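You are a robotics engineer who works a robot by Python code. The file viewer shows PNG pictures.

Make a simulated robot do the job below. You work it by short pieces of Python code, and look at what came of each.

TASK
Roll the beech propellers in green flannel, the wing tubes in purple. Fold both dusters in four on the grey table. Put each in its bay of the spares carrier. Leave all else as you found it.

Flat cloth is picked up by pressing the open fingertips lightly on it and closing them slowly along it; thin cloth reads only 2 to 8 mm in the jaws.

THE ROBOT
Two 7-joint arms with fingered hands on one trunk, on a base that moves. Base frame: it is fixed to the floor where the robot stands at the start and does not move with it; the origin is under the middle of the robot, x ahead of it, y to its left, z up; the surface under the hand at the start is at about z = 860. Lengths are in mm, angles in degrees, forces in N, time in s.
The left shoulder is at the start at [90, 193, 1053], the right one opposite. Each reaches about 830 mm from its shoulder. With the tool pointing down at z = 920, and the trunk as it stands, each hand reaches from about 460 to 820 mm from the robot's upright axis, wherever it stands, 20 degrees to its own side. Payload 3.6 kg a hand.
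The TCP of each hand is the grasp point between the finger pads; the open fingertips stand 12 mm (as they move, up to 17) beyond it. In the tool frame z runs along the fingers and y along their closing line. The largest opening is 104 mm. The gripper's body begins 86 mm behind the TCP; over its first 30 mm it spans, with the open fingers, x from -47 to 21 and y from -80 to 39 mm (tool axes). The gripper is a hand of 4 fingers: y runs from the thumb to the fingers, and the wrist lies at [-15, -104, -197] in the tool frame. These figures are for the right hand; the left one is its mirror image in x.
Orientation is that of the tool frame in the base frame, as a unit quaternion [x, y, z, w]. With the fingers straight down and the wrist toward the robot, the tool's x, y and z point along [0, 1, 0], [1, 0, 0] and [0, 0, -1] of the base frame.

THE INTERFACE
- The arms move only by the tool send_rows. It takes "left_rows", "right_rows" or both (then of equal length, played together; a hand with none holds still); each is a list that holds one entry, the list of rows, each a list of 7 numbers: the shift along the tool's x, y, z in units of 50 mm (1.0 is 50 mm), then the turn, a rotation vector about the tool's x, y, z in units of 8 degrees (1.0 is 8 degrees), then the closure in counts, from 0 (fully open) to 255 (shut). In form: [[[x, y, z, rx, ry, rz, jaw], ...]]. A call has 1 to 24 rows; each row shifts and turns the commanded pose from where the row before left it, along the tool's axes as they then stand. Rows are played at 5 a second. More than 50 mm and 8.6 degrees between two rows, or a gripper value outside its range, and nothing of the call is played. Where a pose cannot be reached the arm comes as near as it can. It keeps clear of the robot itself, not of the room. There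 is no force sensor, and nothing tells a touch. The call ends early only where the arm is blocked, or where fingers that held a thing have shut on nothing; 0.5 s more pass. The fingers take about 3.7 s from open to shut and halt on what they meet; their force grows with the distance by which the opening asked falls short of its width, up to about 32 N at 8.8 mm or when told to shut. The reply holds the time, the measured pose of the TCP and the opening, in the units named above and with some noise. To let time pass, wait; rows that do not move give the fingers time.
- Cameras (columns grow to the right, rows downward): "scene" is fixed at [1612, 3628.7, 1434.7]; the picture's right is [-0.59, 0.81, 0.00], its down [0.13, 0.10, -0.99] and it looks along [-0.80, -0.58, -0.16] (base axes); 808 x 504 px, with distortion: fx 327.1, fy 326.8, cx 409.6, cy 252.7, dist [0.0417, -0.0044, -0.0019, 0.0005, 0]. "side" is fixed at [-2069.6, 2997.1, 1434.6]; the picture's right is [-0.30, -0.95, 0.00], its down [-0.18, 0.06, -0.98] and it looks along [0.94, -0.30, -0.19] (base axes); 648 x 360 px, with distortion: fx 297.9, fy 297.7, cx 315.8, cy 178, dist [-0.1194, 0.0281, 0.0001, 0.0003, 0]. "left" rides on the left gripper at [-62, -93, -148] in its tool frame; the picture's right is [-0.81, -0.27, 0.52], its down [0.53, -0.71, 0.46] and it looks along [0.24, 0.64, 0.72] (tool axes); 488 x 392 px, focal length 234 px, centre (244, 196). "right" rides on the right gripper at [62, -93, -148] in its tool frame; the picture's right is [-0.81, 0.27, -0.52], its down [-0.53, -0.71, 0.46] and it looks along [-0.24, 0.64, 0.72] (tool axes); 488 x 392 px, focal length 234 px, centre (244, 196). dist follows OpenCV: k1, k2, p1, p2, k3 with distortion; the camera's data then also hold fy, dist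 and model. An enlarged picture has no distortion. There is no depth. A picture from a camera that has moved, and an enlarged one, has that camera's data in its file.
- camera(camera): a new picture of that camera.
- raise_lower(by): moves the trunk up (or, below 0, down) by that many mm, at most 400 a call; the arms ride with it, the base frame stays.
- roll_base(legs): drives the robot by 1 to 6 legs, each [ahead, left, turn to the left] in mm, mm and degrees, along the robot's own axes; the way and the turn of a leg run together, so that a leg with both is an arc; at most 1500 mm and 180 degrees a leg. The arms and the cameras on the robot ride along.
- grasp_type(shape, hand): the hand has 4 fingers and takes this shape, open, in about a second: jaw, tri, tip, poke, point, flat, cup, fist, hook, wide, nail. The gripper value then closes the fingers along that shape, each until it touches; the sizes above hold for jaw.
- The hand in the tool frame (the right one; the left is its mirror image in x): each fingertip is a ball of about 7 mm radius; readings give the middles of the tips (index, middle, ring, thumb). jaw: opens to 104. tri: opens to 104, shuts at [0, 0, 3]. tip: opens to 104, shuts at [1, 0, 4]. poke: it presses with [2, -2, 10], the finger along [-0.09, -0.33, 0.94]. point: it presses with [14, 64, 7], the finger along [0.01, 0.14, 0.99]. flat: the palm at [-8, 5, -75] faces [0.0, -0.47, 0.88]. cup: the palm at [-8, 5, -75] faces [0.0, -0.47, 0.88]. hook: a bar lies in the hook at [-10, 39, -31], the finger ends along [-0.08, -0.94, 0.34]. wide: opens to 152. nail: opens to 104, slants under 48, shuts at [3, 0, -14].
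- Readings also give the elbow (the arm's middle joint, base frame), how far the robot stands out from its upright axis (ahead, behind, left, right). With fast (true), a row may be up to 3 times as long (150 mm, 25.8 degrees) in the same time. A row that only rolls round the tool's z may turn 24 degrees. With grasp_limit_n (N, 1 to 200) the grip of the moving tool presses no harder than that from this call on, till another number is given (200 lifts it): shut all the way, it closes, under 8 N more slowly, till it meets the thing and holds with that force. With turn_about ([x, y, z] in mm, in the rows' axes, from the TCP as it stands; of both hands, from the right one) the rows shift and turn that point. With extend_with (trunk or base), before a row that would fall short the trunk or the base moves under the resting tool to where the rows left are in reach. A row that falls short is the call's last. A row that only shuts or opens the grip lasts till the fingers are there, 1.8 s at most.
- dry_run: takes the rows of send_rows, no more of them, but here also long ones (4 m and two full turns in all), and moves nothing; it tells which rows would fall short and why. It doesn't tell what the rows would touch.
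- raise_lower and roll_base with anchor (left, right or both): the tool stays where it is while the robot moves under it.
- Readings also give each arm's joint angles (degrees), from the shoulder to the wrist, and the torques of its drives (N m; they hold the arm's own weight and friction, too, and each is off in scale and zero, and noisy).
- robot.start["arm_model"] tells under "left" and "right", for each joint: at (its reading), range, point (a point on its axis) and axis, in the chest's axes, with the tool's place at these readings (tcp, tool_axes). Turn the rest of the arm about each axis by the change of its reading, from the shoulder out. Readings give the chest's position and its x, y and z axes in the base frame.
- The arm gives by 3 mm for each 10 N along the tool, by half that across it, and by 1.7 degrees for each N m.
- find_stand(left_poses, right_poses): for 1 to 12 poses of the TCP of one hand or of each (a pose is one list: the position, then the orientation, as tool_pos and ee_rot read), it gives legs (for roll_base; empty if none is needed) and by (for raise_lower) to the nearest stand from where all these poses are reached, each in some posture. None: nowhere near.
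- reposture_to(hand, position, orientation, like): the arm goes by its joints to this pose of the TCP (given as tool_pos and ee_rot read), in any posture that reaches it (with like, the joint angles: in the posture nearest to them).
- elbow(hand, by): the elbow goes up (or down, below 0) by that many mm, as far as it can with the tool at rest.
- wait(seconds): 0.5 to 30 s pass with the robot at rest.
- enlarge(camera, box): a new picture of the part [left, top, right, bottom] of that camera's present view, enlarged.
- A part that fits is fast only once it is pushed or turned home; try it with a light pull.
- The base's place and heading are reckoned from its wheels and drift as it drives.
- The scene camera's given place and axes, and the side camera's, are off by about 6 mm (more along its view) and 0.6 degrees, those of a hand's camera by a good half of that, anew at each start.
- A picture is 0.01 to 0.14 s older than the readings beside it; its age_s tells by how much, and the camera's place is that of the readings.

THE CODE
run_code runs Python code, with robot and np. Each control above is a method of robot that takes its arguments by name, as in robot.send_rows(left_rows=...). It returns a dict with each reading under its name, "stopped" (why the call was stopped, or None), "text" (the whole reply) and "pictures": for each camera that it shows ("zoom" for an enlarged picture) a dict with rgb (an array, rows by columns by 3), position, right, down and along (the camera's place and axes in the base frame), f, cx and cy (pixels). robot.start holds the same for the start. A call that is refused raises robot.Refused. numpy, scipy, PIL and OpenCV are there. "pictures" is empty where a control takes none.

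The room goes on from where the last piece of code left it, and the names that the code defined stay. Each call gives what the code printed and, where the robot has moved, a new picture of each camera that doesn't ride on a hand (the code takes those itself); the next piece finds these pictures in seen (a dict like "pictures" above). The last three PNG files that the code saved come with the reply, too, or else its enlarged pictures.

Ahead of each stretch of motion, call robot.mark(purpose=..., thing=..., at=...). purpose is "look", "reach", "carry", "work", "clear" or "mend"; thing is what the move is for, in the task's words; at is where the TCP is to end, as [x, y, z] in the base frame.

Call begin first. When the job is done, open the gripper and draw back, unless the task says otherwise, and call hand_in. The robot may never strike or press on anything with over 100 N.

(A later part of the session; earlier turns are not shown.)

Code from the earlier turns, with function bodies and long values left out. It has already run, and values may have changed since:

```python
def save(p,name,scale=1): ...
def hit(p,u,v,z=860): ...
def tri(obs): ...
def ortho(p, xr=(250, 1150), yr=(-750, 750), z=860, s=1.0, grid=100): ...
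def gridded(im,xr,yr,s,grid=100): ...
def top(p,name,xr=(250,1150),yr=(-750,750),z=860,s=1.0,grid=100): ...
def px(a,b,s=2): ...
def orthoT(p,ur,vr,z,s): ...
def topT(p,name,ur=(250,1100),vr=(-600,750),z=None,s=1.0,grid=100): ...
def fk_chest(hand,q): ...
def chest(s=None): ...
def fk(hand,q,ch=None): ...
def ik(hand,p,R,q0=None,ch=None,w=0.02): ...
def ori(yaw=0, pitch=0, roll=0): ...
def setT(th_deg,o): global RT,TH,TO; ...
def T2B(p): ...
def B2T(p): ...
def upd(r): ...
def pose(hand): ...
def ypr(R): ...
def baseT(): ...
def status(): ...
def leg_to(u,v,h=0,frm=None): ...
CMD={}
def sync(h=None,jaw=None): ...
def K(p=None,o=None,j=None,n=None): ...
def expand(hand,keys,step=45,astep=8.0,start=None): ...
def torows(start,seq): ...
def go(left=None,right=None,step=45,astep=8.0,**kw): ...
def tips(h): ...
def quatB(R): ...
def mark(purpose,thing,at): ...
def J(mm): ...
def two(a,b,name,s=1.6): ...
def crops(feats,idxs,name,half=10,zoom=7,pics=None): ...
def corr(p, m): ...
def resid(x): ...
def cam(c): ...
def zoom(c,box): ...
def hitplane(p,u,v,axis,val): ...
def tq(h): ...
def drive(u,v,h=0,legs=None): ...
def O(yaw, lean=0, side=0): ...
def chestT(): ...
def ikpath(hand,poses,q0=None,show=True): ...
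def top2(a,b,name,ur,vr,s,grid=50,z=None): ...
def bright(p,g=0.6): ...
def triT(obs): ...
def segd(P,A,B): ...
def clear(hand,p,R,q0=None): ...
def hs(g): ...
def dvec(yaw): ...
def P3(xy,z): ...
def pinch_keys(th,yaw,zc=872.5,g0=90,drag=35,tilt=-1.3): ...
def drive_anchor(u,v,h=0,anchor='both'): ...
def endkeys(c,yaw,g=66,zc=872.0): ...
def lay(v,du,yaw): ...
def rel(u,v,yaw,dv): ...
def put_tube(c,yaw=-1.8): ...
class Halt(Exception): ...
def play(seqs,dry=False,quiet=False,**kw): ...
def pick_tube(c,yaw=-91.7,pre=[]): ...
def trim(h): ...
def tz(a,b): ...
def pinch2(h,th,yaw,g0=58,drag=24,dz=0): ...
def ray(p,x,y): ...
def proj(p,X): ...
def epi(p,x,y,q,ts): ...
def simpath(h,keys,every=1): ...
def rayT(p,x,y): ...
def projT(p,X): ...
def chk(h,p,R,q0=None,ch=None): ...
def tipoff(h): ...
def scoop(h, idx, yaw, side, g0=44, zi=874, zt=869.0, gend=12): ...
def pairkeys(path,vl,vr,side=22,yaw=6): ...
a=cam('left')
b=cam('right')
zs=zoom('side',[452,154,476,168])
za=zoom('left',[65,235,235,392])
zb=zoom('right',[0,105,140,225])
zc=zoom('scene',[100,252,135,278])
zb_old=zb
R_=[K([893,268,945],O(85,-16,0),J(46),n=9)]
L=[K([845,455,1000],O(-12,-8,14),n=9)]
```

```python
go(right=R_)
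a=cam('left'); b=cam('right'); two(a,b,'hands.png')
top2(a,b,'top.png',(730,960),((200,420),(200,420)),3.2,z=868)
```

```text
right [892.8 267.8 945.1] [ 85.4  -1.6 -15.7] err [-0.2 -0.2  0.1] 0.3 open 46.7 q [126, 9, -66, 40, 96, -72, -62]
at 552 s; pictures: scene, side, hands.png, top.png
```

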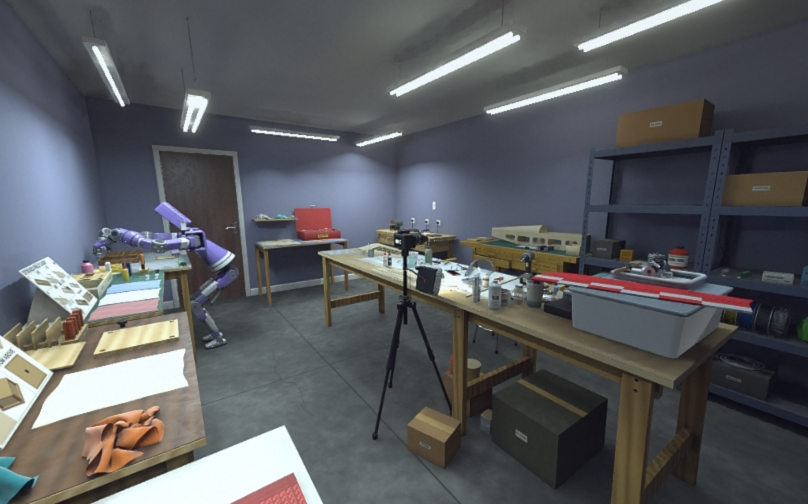

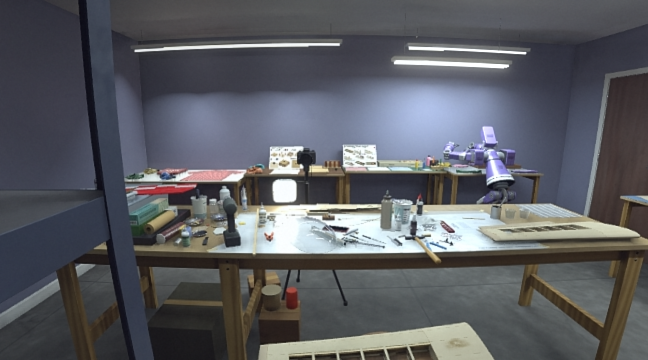

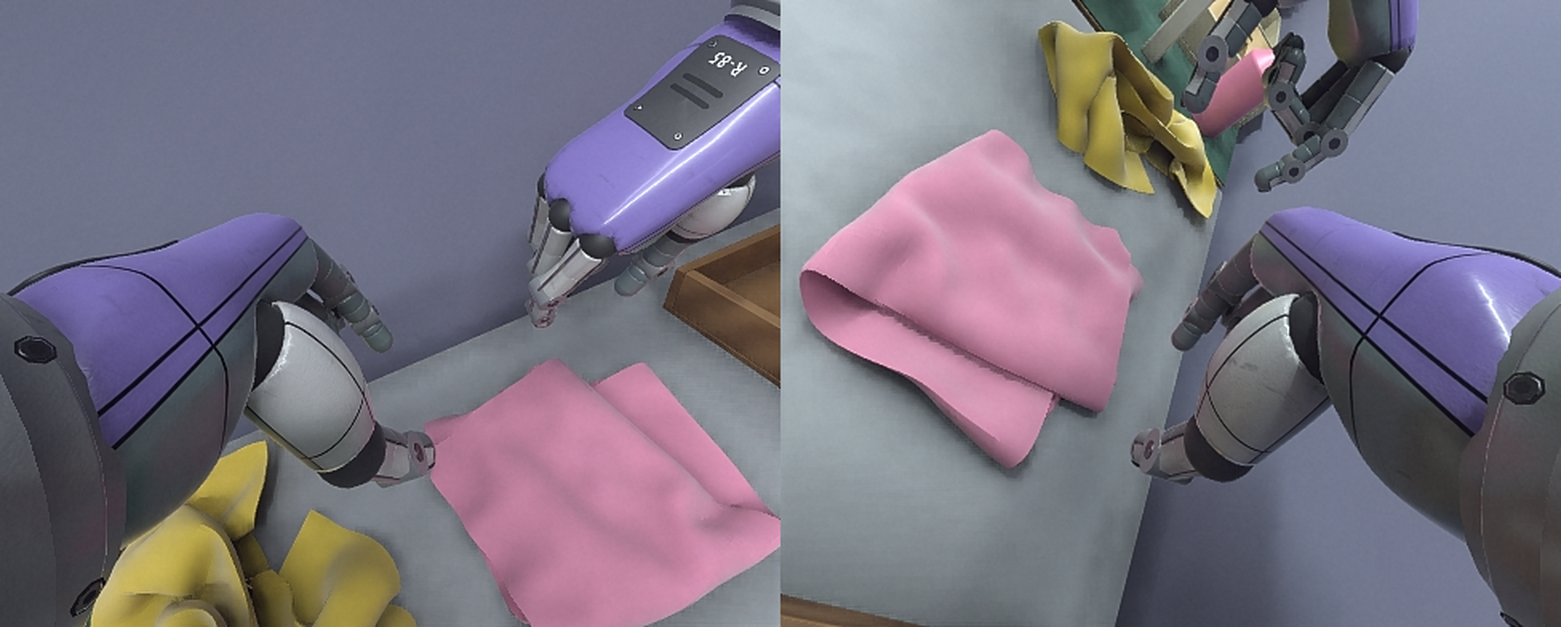

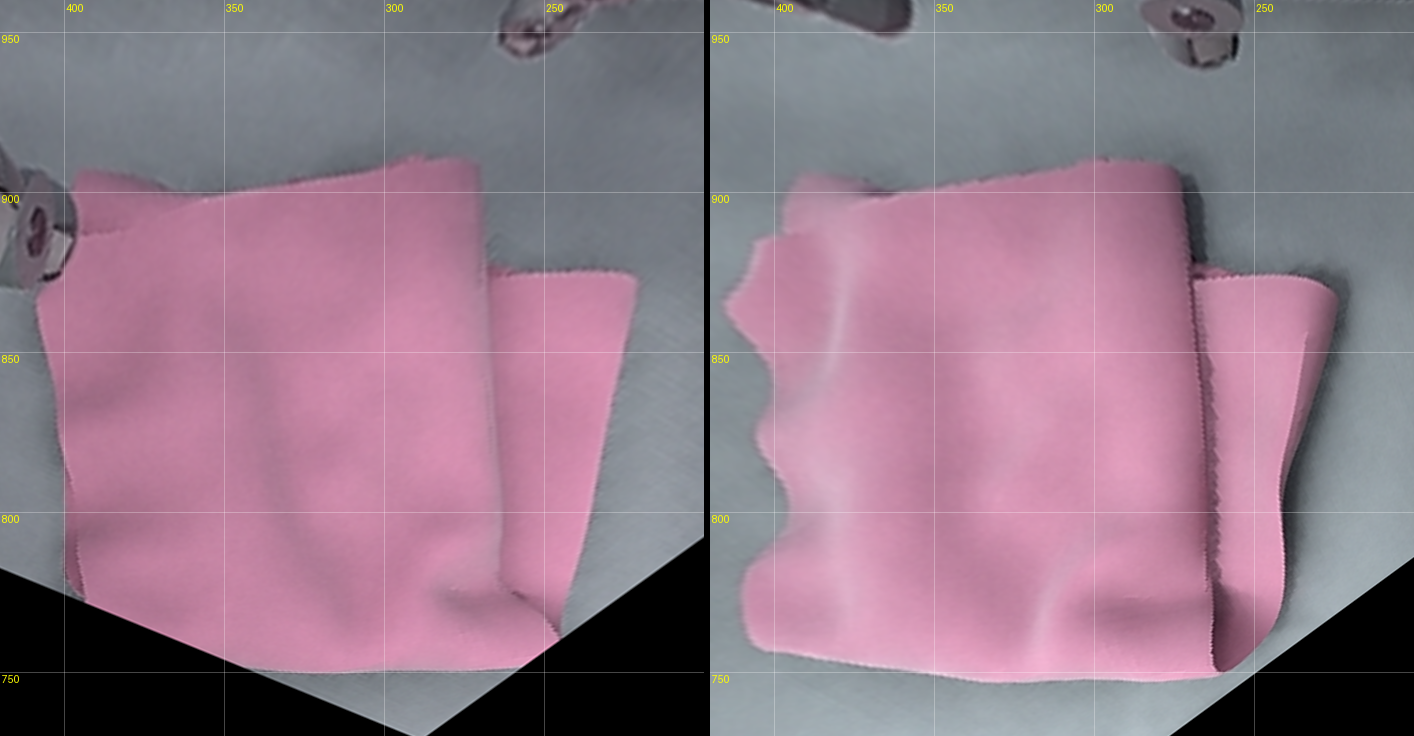

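```python
a_y=a; b_y=b
sr=scoop('right',[894,302],88,16,g0=40,zi=871.8,zt=868.8,gend=10)
go(right=sr['down']+sr['close'])
print(tips('right')[[0,3]].round(1))
pr=CMD['right'][0].copy()
mark('work','pink duster',[862,240,880])
go(right=[K(pr+[-10,-10,36],n=3),K(pr+[-30,-50,30],ori(74,-10,-14),n=4)])
a=cam('left'); b=cam('right'); two(a,b,'hands.png')
top2(a,b,'top.png',(730,960),((200,420),(200,420)),3.2,z=868)
```

```text
right [892.6 291.2 875.2] [ 88.3  -2.9 -15.7] err [ 0.  -0.4  0.4] 0.5 open 11.3 q [118, 6, -65, 38, 95, -68, -68]
[[892.  299.9 873.5]
 [892.3 284.9 873.6]]
right [862.4 241.2 904.7] [ 73.8 -10.3 -13.9] err [-0.3 -0.4 -0.1] 0.3 open 11.3 q [116, 27, -68, 72, 92, -58, -39]
at 557 s; pictures: scene, side, hands.png, top.png
```

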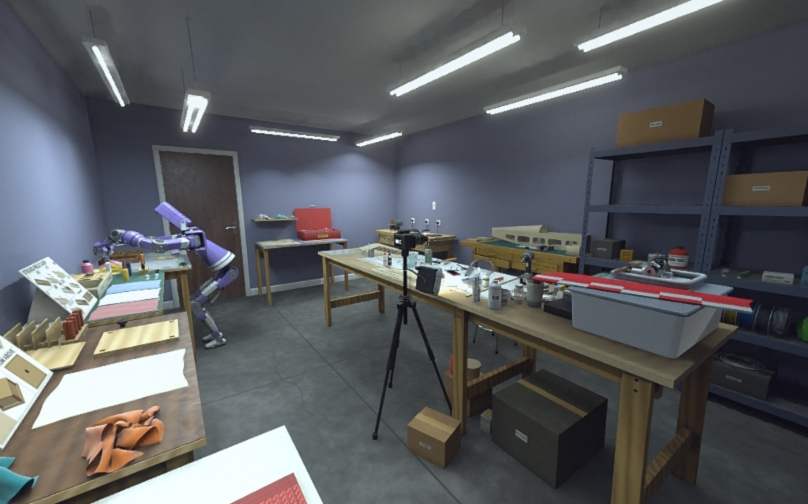

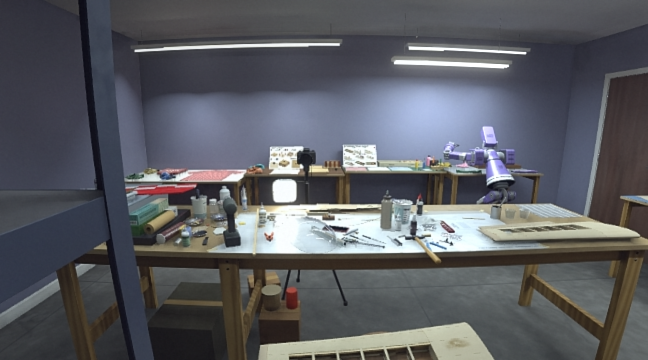

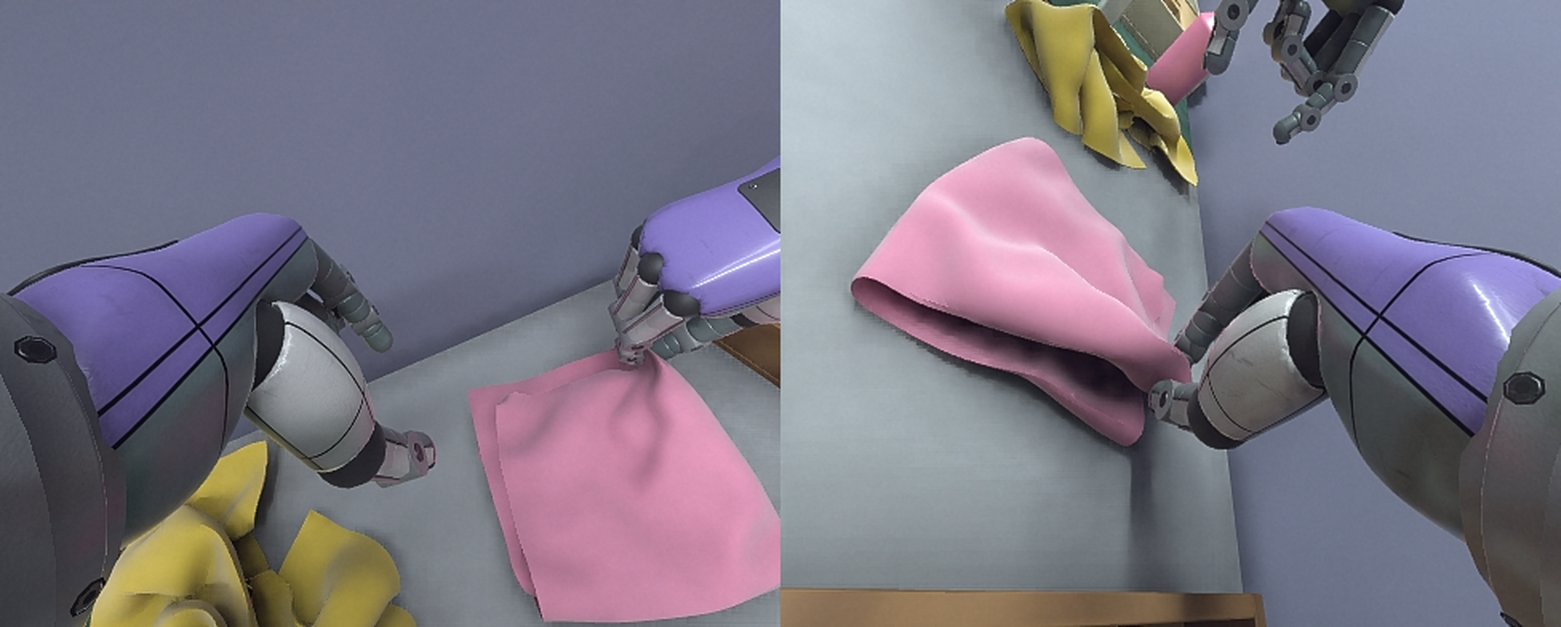

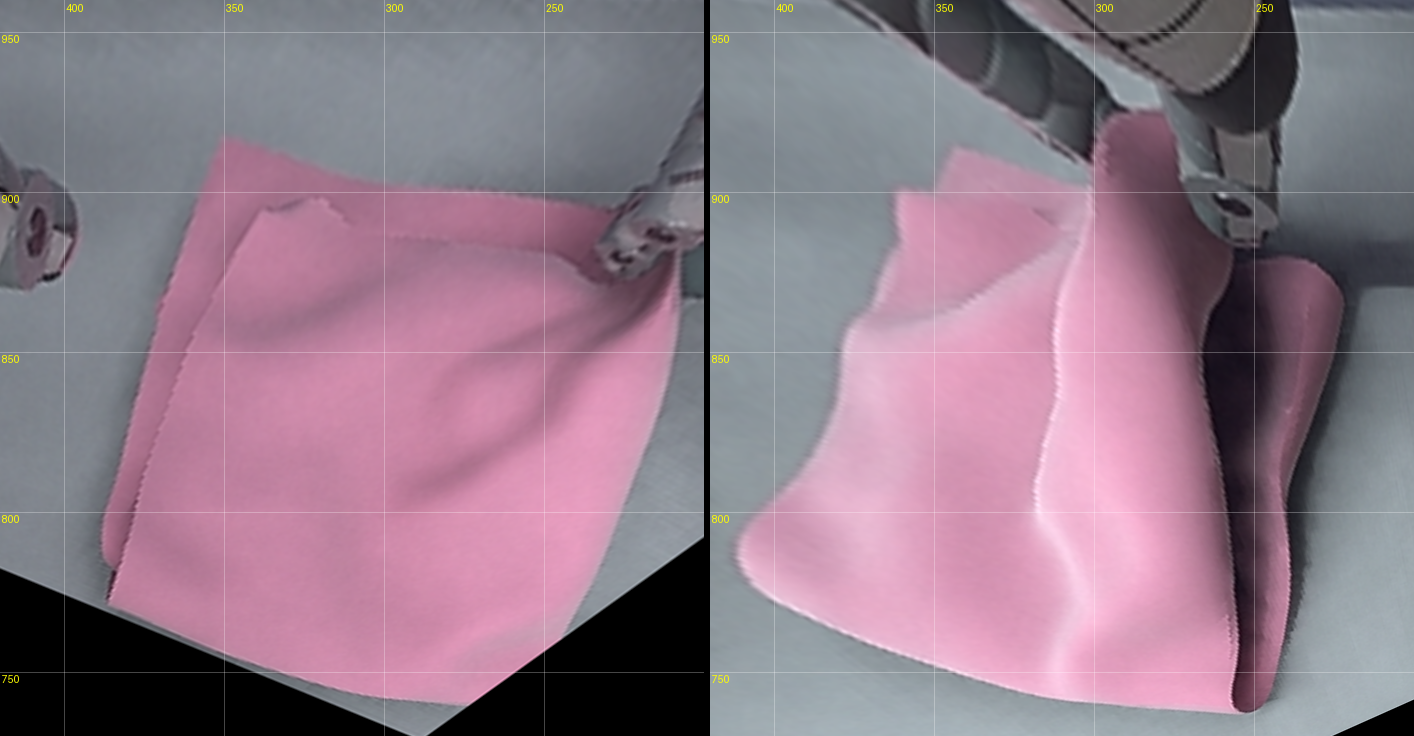

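```python
go(right=[K([860,236,883],ori(74,-14,-12),n=2)])
mark('clear','pink duster',[850,215,960])
go(right=[K([857,227,886],ori(74,-8,-12),J(28),n=4),K([845,212,965],ori(70,-2,-10),J(40),n=3)])
a=cam('left'); b=cam('right'); two(a,b,'hands.png')
top2(a,b,'top.png',(710,940),((190,410),(190,410)),3.2,z=868)
zs=zoom('side',[452,154,476,168]); save(zs,'z3.png',1.5)
```

```text
right [860.3 236.6 883.4] [ 74.  -14.1 -11.9] err [0.3 0.6 0.4] 0.1 open 11.3 q [111, 28, -65, 72, 95, -55, -43]
right [844.8 212.1 965. ] [70.  -2.  -9.9] err [-0.2  0.1  0. ] 0.1 open 39.7 q [126, 27, -69, 69, 94, -71, -32]
at 561 s; pictures: scene, side, hands.png, top.png, z3.png
```

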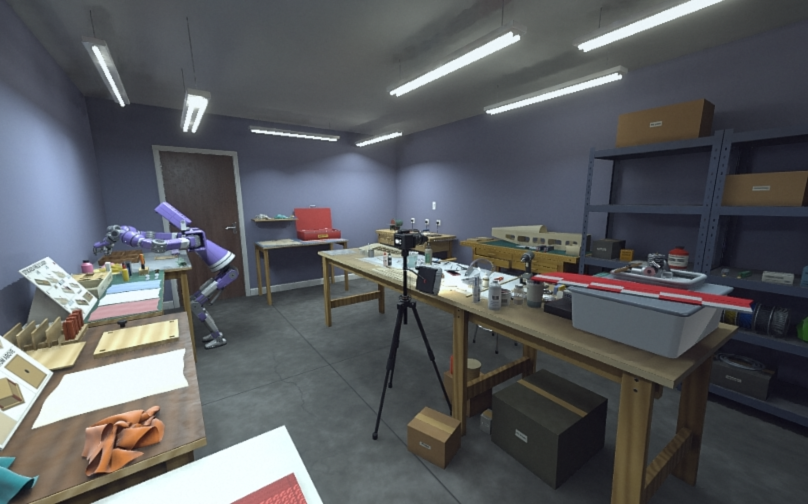

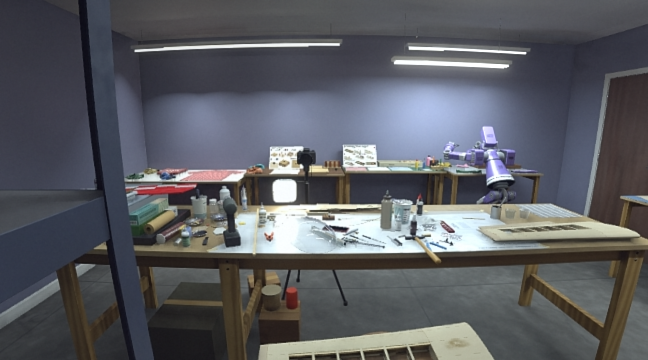

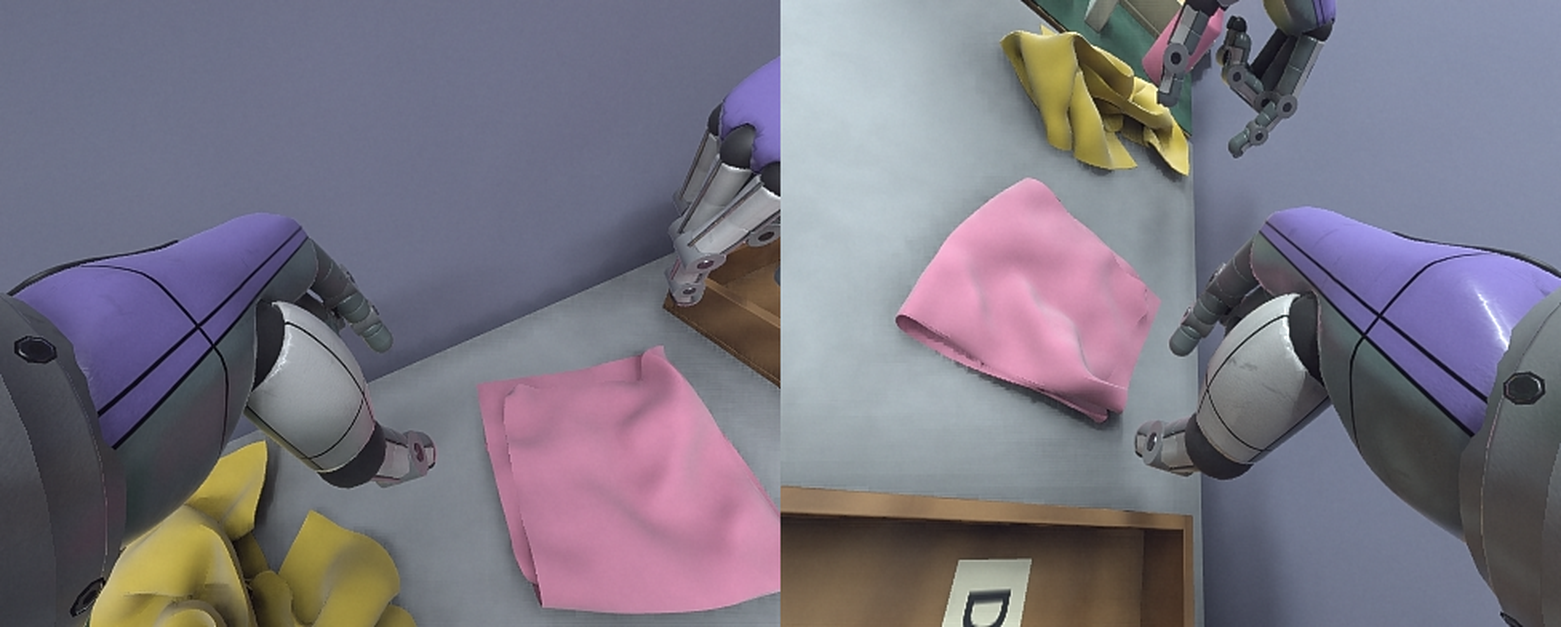

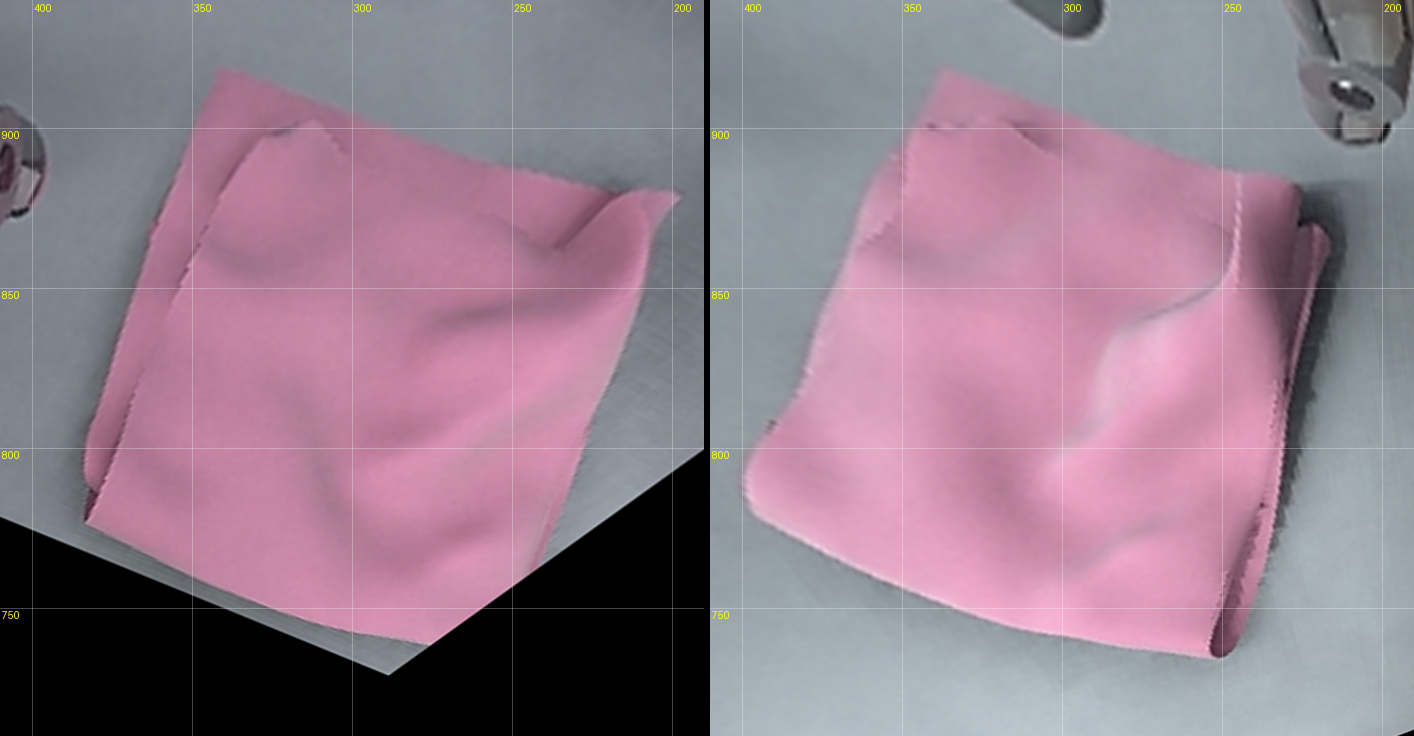

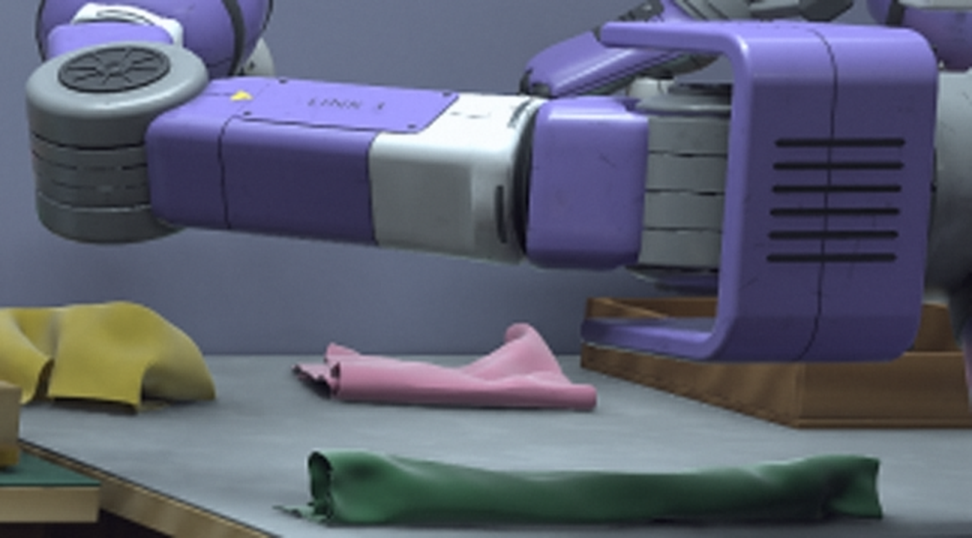

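```python
print('loop',triT([(a,663/1.6,347/1.6),(b,(1128-780.8)/1.6,390/1.6)]))
print('Y2',triT([(a,313/1.6,511/1.6),(b_y,(1154-780.8)/1.6,193/1.6)]), triT([(a,313/1.6,511/1.6),(zb_old,710/2,394/2)]))
print('Y3',triT([(a,265/1.6,441/1.6),(b_y,(1208-780.8)/1.6,217/1.6)]), triT([(a,265/1.6,441/1.6),(zb_old,806/2,214/2)]))
za=zoom('left',[40,260,270,392]); save(za,'z1.png',2)
zb=zoom('right',[130,10,270,120]); save(zb,'z2.png',2)
```

```text
loop (array([860. , 228.7, 905. ]), array([1., 1.]))
Y2 (array([882.6, 494.2, 867.9]), array([0.9, 0.9])) (array([881. , 492.8, 871.1]), array([1., 1.]))
Y3 (array([945.3, 516.8, 882.7]), array([0.3, 0.3])) (array([945.2, 516.5, 883. ]), array([0.5, 0.5]))
at 561 s; pictures: z1.png, z2.png
```

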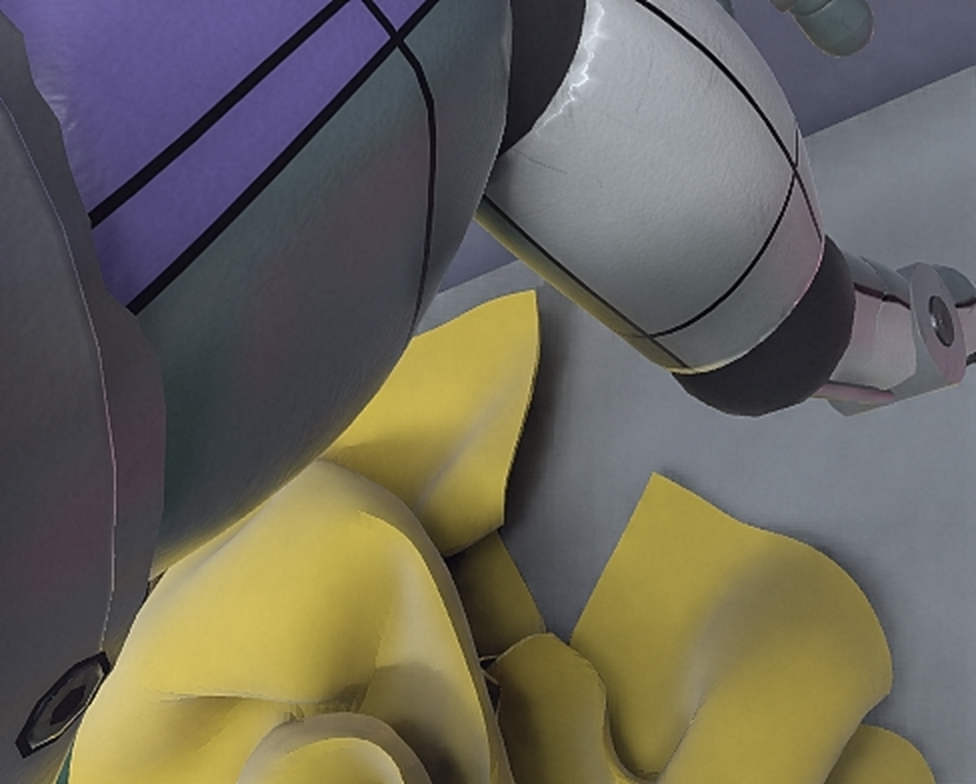

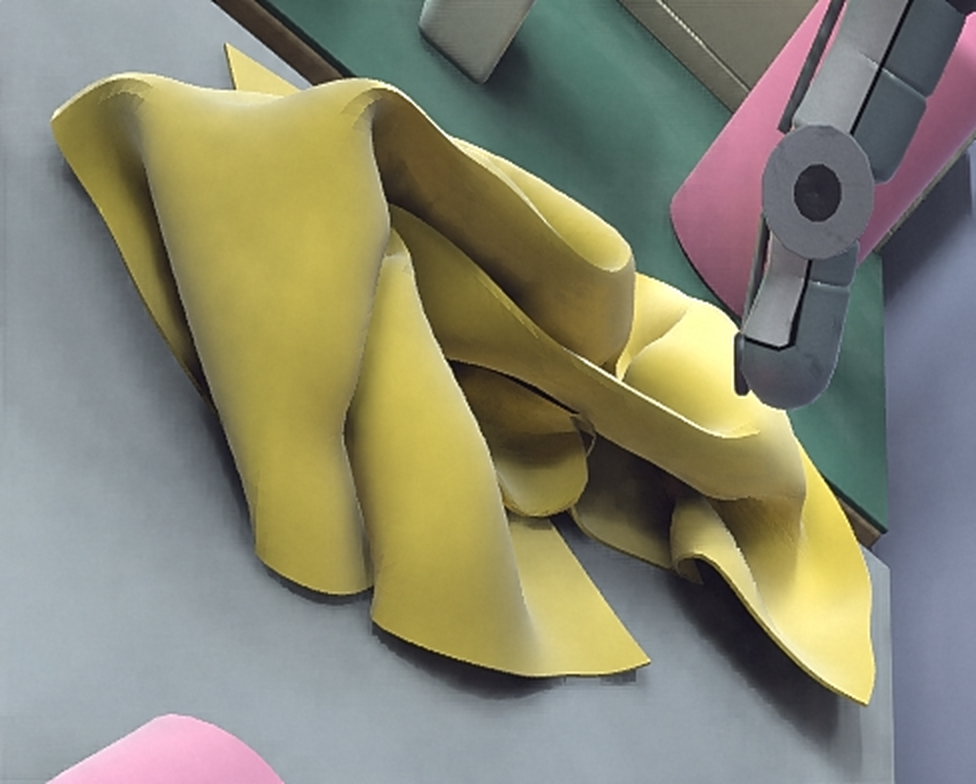

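```python
def curve_tri(p,pts,q,poly,sc=2):
    poly=np.array(poly,float); P=np.vstack([np.linspace(poly[i],poly[i+1],25) for i in range(len(poly)-1)])
    for pt in pts:
        best=min(((triT([(p,pt[0]/sc,pt[1]/sc),(q,x/sc,y/sc)]),x,y) for x,y in P),key=lambda r:r[0][1].sum())
        print(pt,best[0],round(best[1]),round(best[2]))
curve_tri(za,[(535,291),(539,330),(532,380),(515,440),(504,490),(503,525)],zb,[(868,703),(810,672),(770,635),(745,595),(725,560),(700,550),(680,560)])
curve_tri(za,[(490,300),(450,320),(415,337)],zb,[(868,703),(875,660),(870,600),(852,540),(805,455)])
for yaw,pit in [(35,-28),(20,-28),(45,-25)]:
    clear('left',[932,528,880],ori(yaw,pit,0))
```

```text
(535, 291) (array([944.2, 516.1, 882.9]), array([0.1, 0.1])) 861 699
(539, 330) (array([932.4, 517.3, 880.4]), array([0., 0.])) 822 678
(532, 380) (array([919. , 521.6, 878.6]), array([0.1, 0.1])) 780 644
(515, 440) (array([901. , 526.2, 882.9]), array([0., 0.])) 738 583
(504, 490) (array([890.1, 530.9, 881.5]), array([0., 0.])) 702 551
(503, 525) (array([888.1, 536. , 872.3]), array([1.6, 1.6])) 681 560
(490, 300) (array([940.4, 525.8, 892.5]), array([0., 0.])) 874 645
(450, 320) (array([939.4, 537.7, 893.1]), array([0., 0.])) 871 612
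(415, 337) (array([940.6, 549.4, 891. ]), array([0., 0.])) 868 592
[932 528 880] [115.  35. -82.  79.  17. -80.  85.] 0.0 q6pt [ 772.  434. 1005.] q7pt [813. 463. 982.] {'green': (101, 292, 292), 'orange': (206, 385, 386)}
[932 528 880] [110.  42. -75.  85.  18. -66.  74.] 0.0 q6pt [ 753.  479. 1005.] q7pt [800. 496. 982.] {'green': (87, 245, 245), 'orange': (189, 344, 344)}
[932 528 880] [119.  29. -86.  70.  23. -86.  89.] 0.0 q6pt [ 796.  413. 1015.] q7pt [830. 447. 989.] {'green': (118, 317, 319), 'orange': (228, 406, 400)}
at 561 s; pictures: none, as the robot has not moved
```

```python
def at_thumb(th,R,g): return np.array(th,float)-R@np.array([0,-hs(g),3.1])
def at_index(ix,R,g): return np.array(ix,float)-R@np.array([0,hs(g),4.2])
Rs=ori(74,-14,-10)
mark('work','pink duster',at_thumb([855,214,880],Rs,30))
go(right=[K(at_thumb([866,258,925],Rs,30),Rs,J(30),n=2),K(at_thumb([865,252,893],Rs,30),n=2),K(at_thumb([859,228,884],Rs,30),n=3),K(at_thumb([855,214,878],Rs,30),n=2),K(at_thumb([850,208,930],Rs,30),n=2)])
RY=ori(50,-35,0)
R_=[K([770,150,1010],O(50,-4,-8),J(40),n=5),K(n=5)]
L=[K([850,450,985],ori(22,-22,-8),J(42),n=5),K(at_thumb([888,494,915],RY,40),RY,J(40),n=5)]
r=go(left=L,right=R_,dry=True)
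if 'every row' in r['text']:
    mark('reach','yellow duster',[926,540,882])
    go(left=L,right=R_)
    a=cam('left'); b=cam('right'); two(a,b,'hands.png')
    zs=zoom('side',[436,146,476,170]); save(zs,'z3.png',1.5)
    status()
```

```text
right [854.9 227.7 938.2] [ 73.6 -14.1  -9.8] err [-0.3 -0.5 -0.2] 0.4 open 28.1 q [116, 29, -62, 71, 97, -62, -41]
every row is in reach
left fingertips at the last pose, as now bent (base frame): [[1036.0, 230.0, 948.0], [982.0, 207.0, 971.0], [967.0, 216.0, 975.0], [992.0, 202.0, 914.0]]
right fingertips at the last pose, as now bent (base frame): [[799.0, -76.0, 1009.0], [776.0, -104.0, 1056.0], [781.0, -119.0, 1062.0], [761.0, -100.0, 1004.0]]
left [901.2 509.9 933.7] [ 50.  -35.   -0.1] err [-0.   0.1  0.5] 0.1 open 40.9 q [122, 28, -87, 81, 15, -102, 93]
right [ 769.6  150.4 1009.9] [50.1 -8.5  2.1] err [-0.4  0.4 -0.1] 0.2 open 38.9 q [125, 47, -64, 94, 96, -70, -1]
t 565.9 stopped None base [182.2 263.3   0. ] chest [ 258.  265. 1063.]
left [901.2 509.9 933.7] [ 50.  -35.   -0.1] open 40.9 tip q [122, 28, -87, 81, 15, -102, 93] elb [ 563.  578. 1034.]
right [ 769.6  150.4 1009.9] [50.1 -8.5  2.1] open 38.9 tip q [125, 47, -64, 94, 96, -70, -1] elb [ 506. -138. 1063.]
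at 566 s; pictures: scene, side, hands.png, z3.png
```

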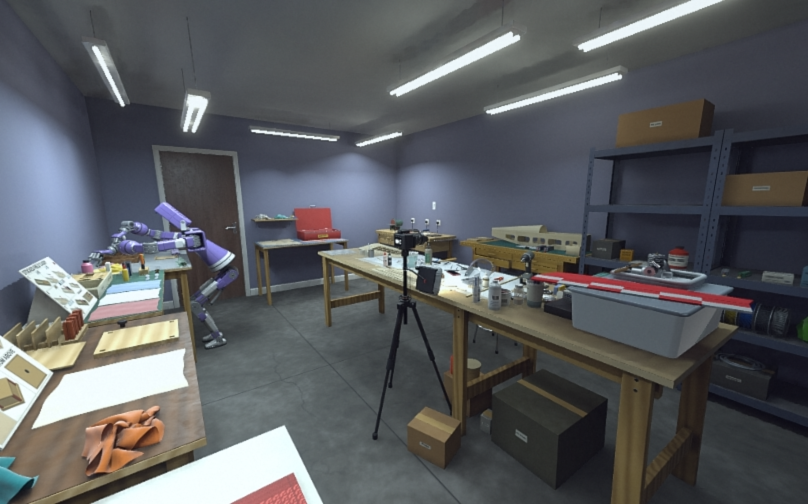

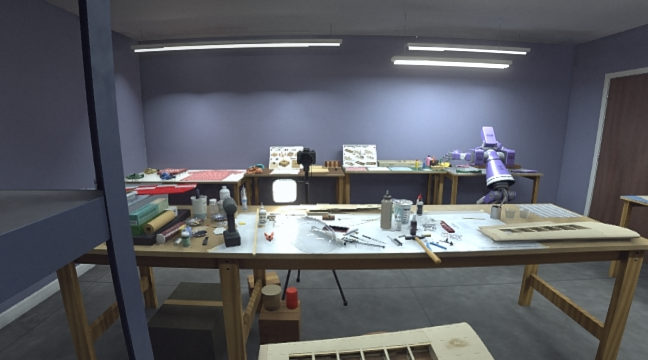

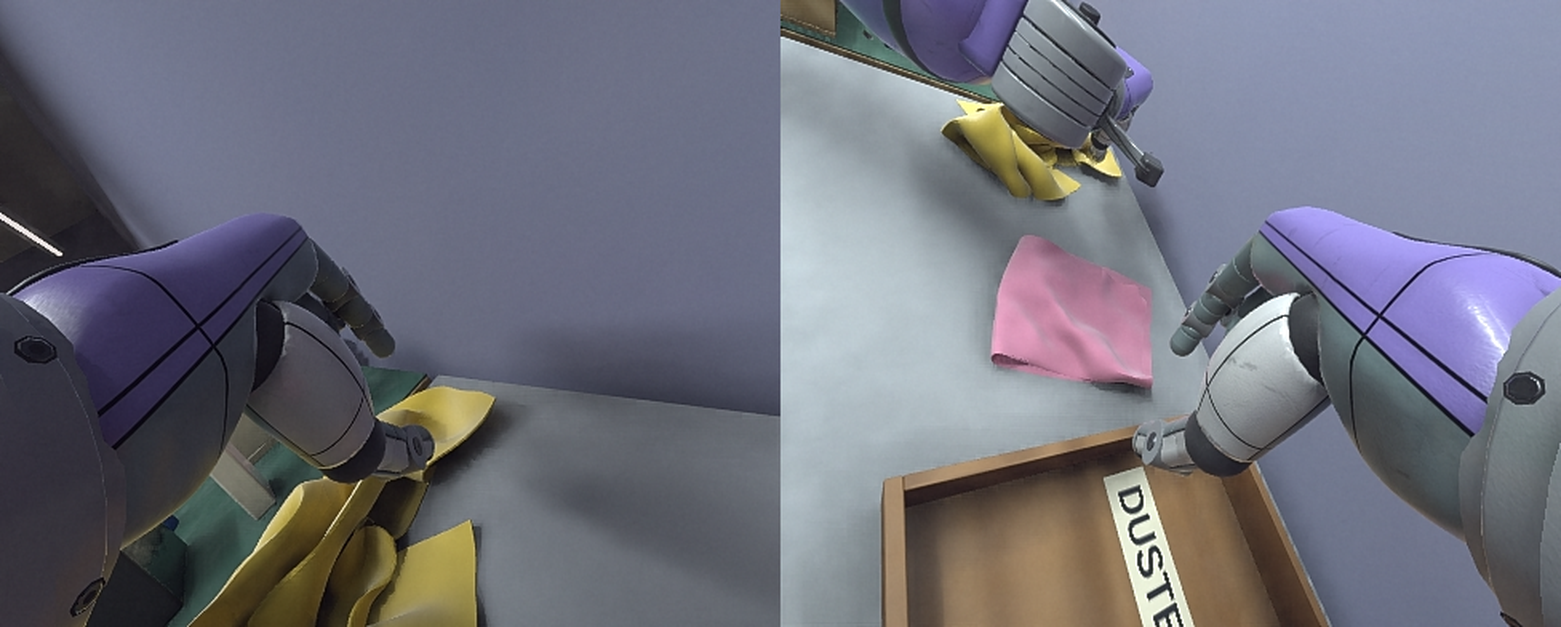

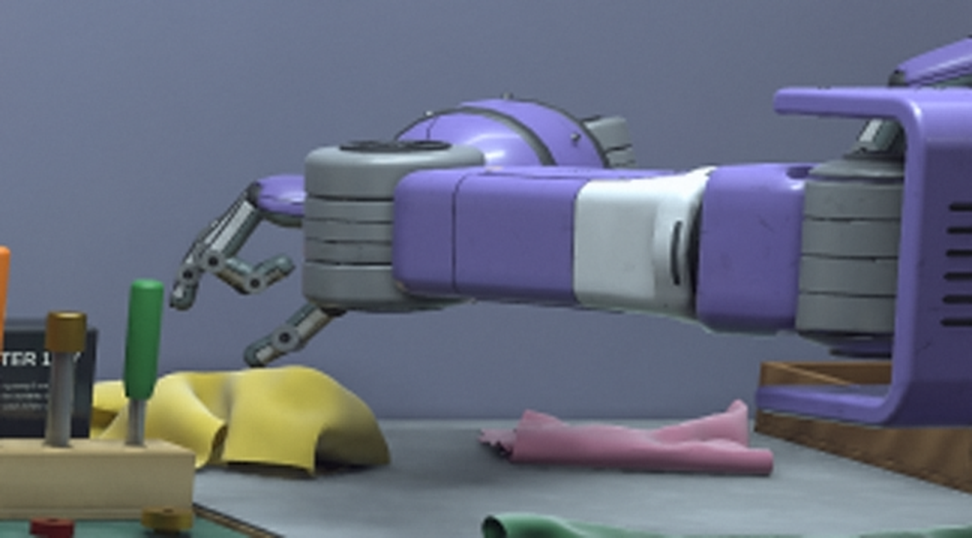

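```python
go(left=[K(at_thumb([903,506,872],RY,38),RY,J(38),n=3),K(at_thumb([906,510,869],RY,36),j=J(36),n=1),K(at_thumb([917,528,869],RY,28),j=J(28),n=4)])
print(tips('left').round(1))
za=zoom('left',[180,190,330,320]); save(za,'z1.png',2)
zb=zoom('right',[140,60,260,150]); save(zb,'z2.png',2)
```

```text
left [927.1 539.9 884.1] [ 50.  -35.   -0.1] err [-0.  -0.1  0.3] 0.1 open 27.3 q [117, 28, -89, 72, 12, -92, 96]
[[939.3 554.8 892.5]
 [901.2 522.3 920.5]
 [884.1 527.7 924.7]
 [916.9 527.3 870.2]]
at 568 s; pictures: scene, side, z1.png, z2.png
```

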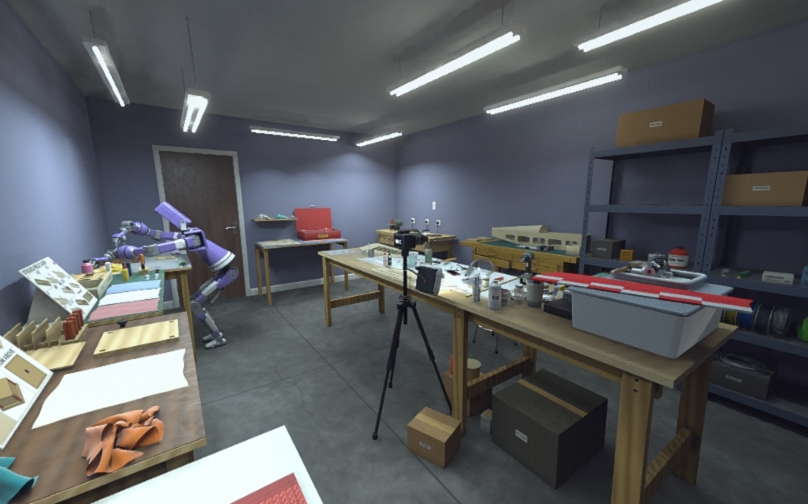

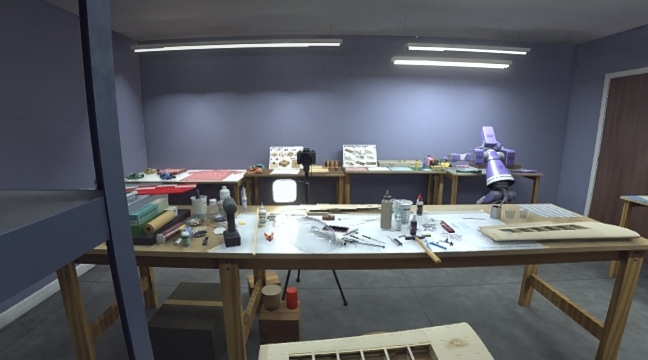

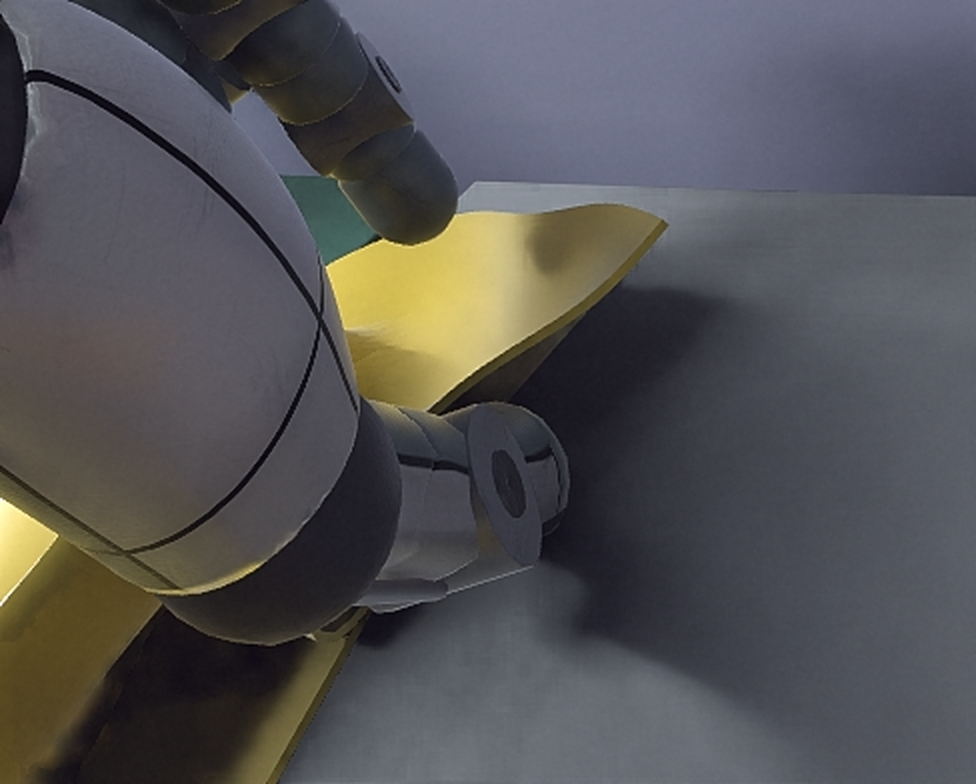

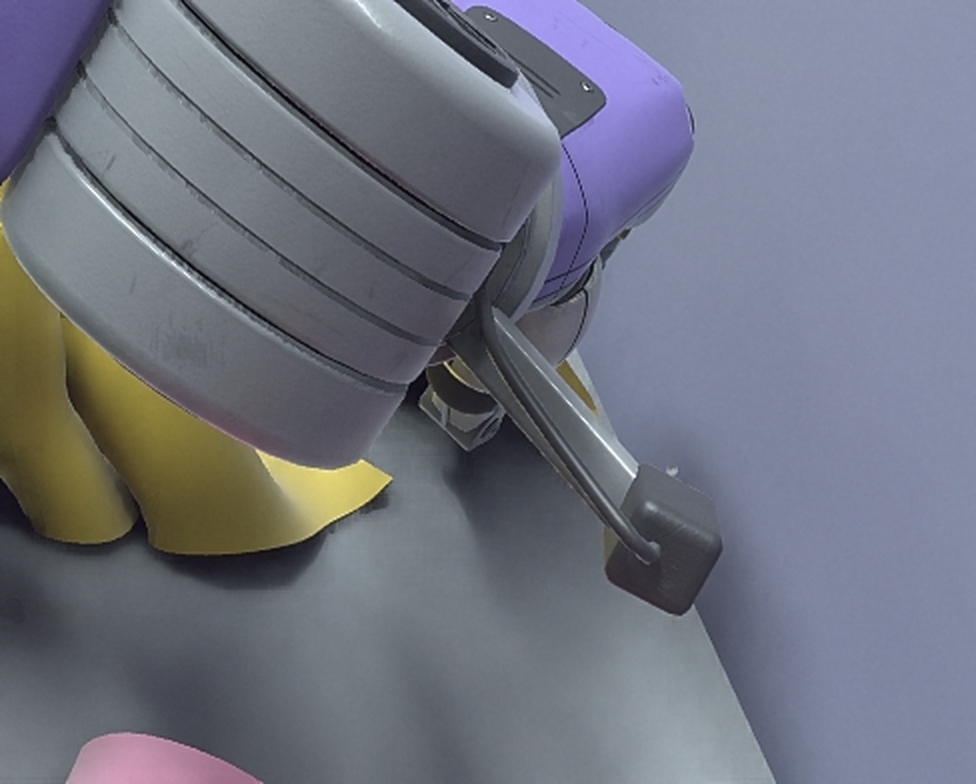

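```python
go(left=[K([927,537,886],j=J(2),n=6),K(j=255)])
mark('work','yellow duster',[870,500,1250])
go(left=[K([918,528,935],ori(46,-30,0),n=3)])
za=zoom('left',[180,190,330,320]); save(za,'z1.png',2)
a=cam('left'); b=cam('right'); two(a,b,'hands.png')
```

```text
left [927.4 537.2 886.2] [ 50.  -35.1  -0.1] err [0.4 0.2 0.2] 0.2 open 7.8 q [117, 27, -89, 71, 12, -93, 96]
left [918.2 528.3 935.5] [ 46.3 -29.8   0.1] err [0.2 0.3 0.5] 0.4 open 7.8 q [123, 30, -85, 77, 20, -94, 88]
at 573 s; pictures: scene, side, z1.png, hands.png
```

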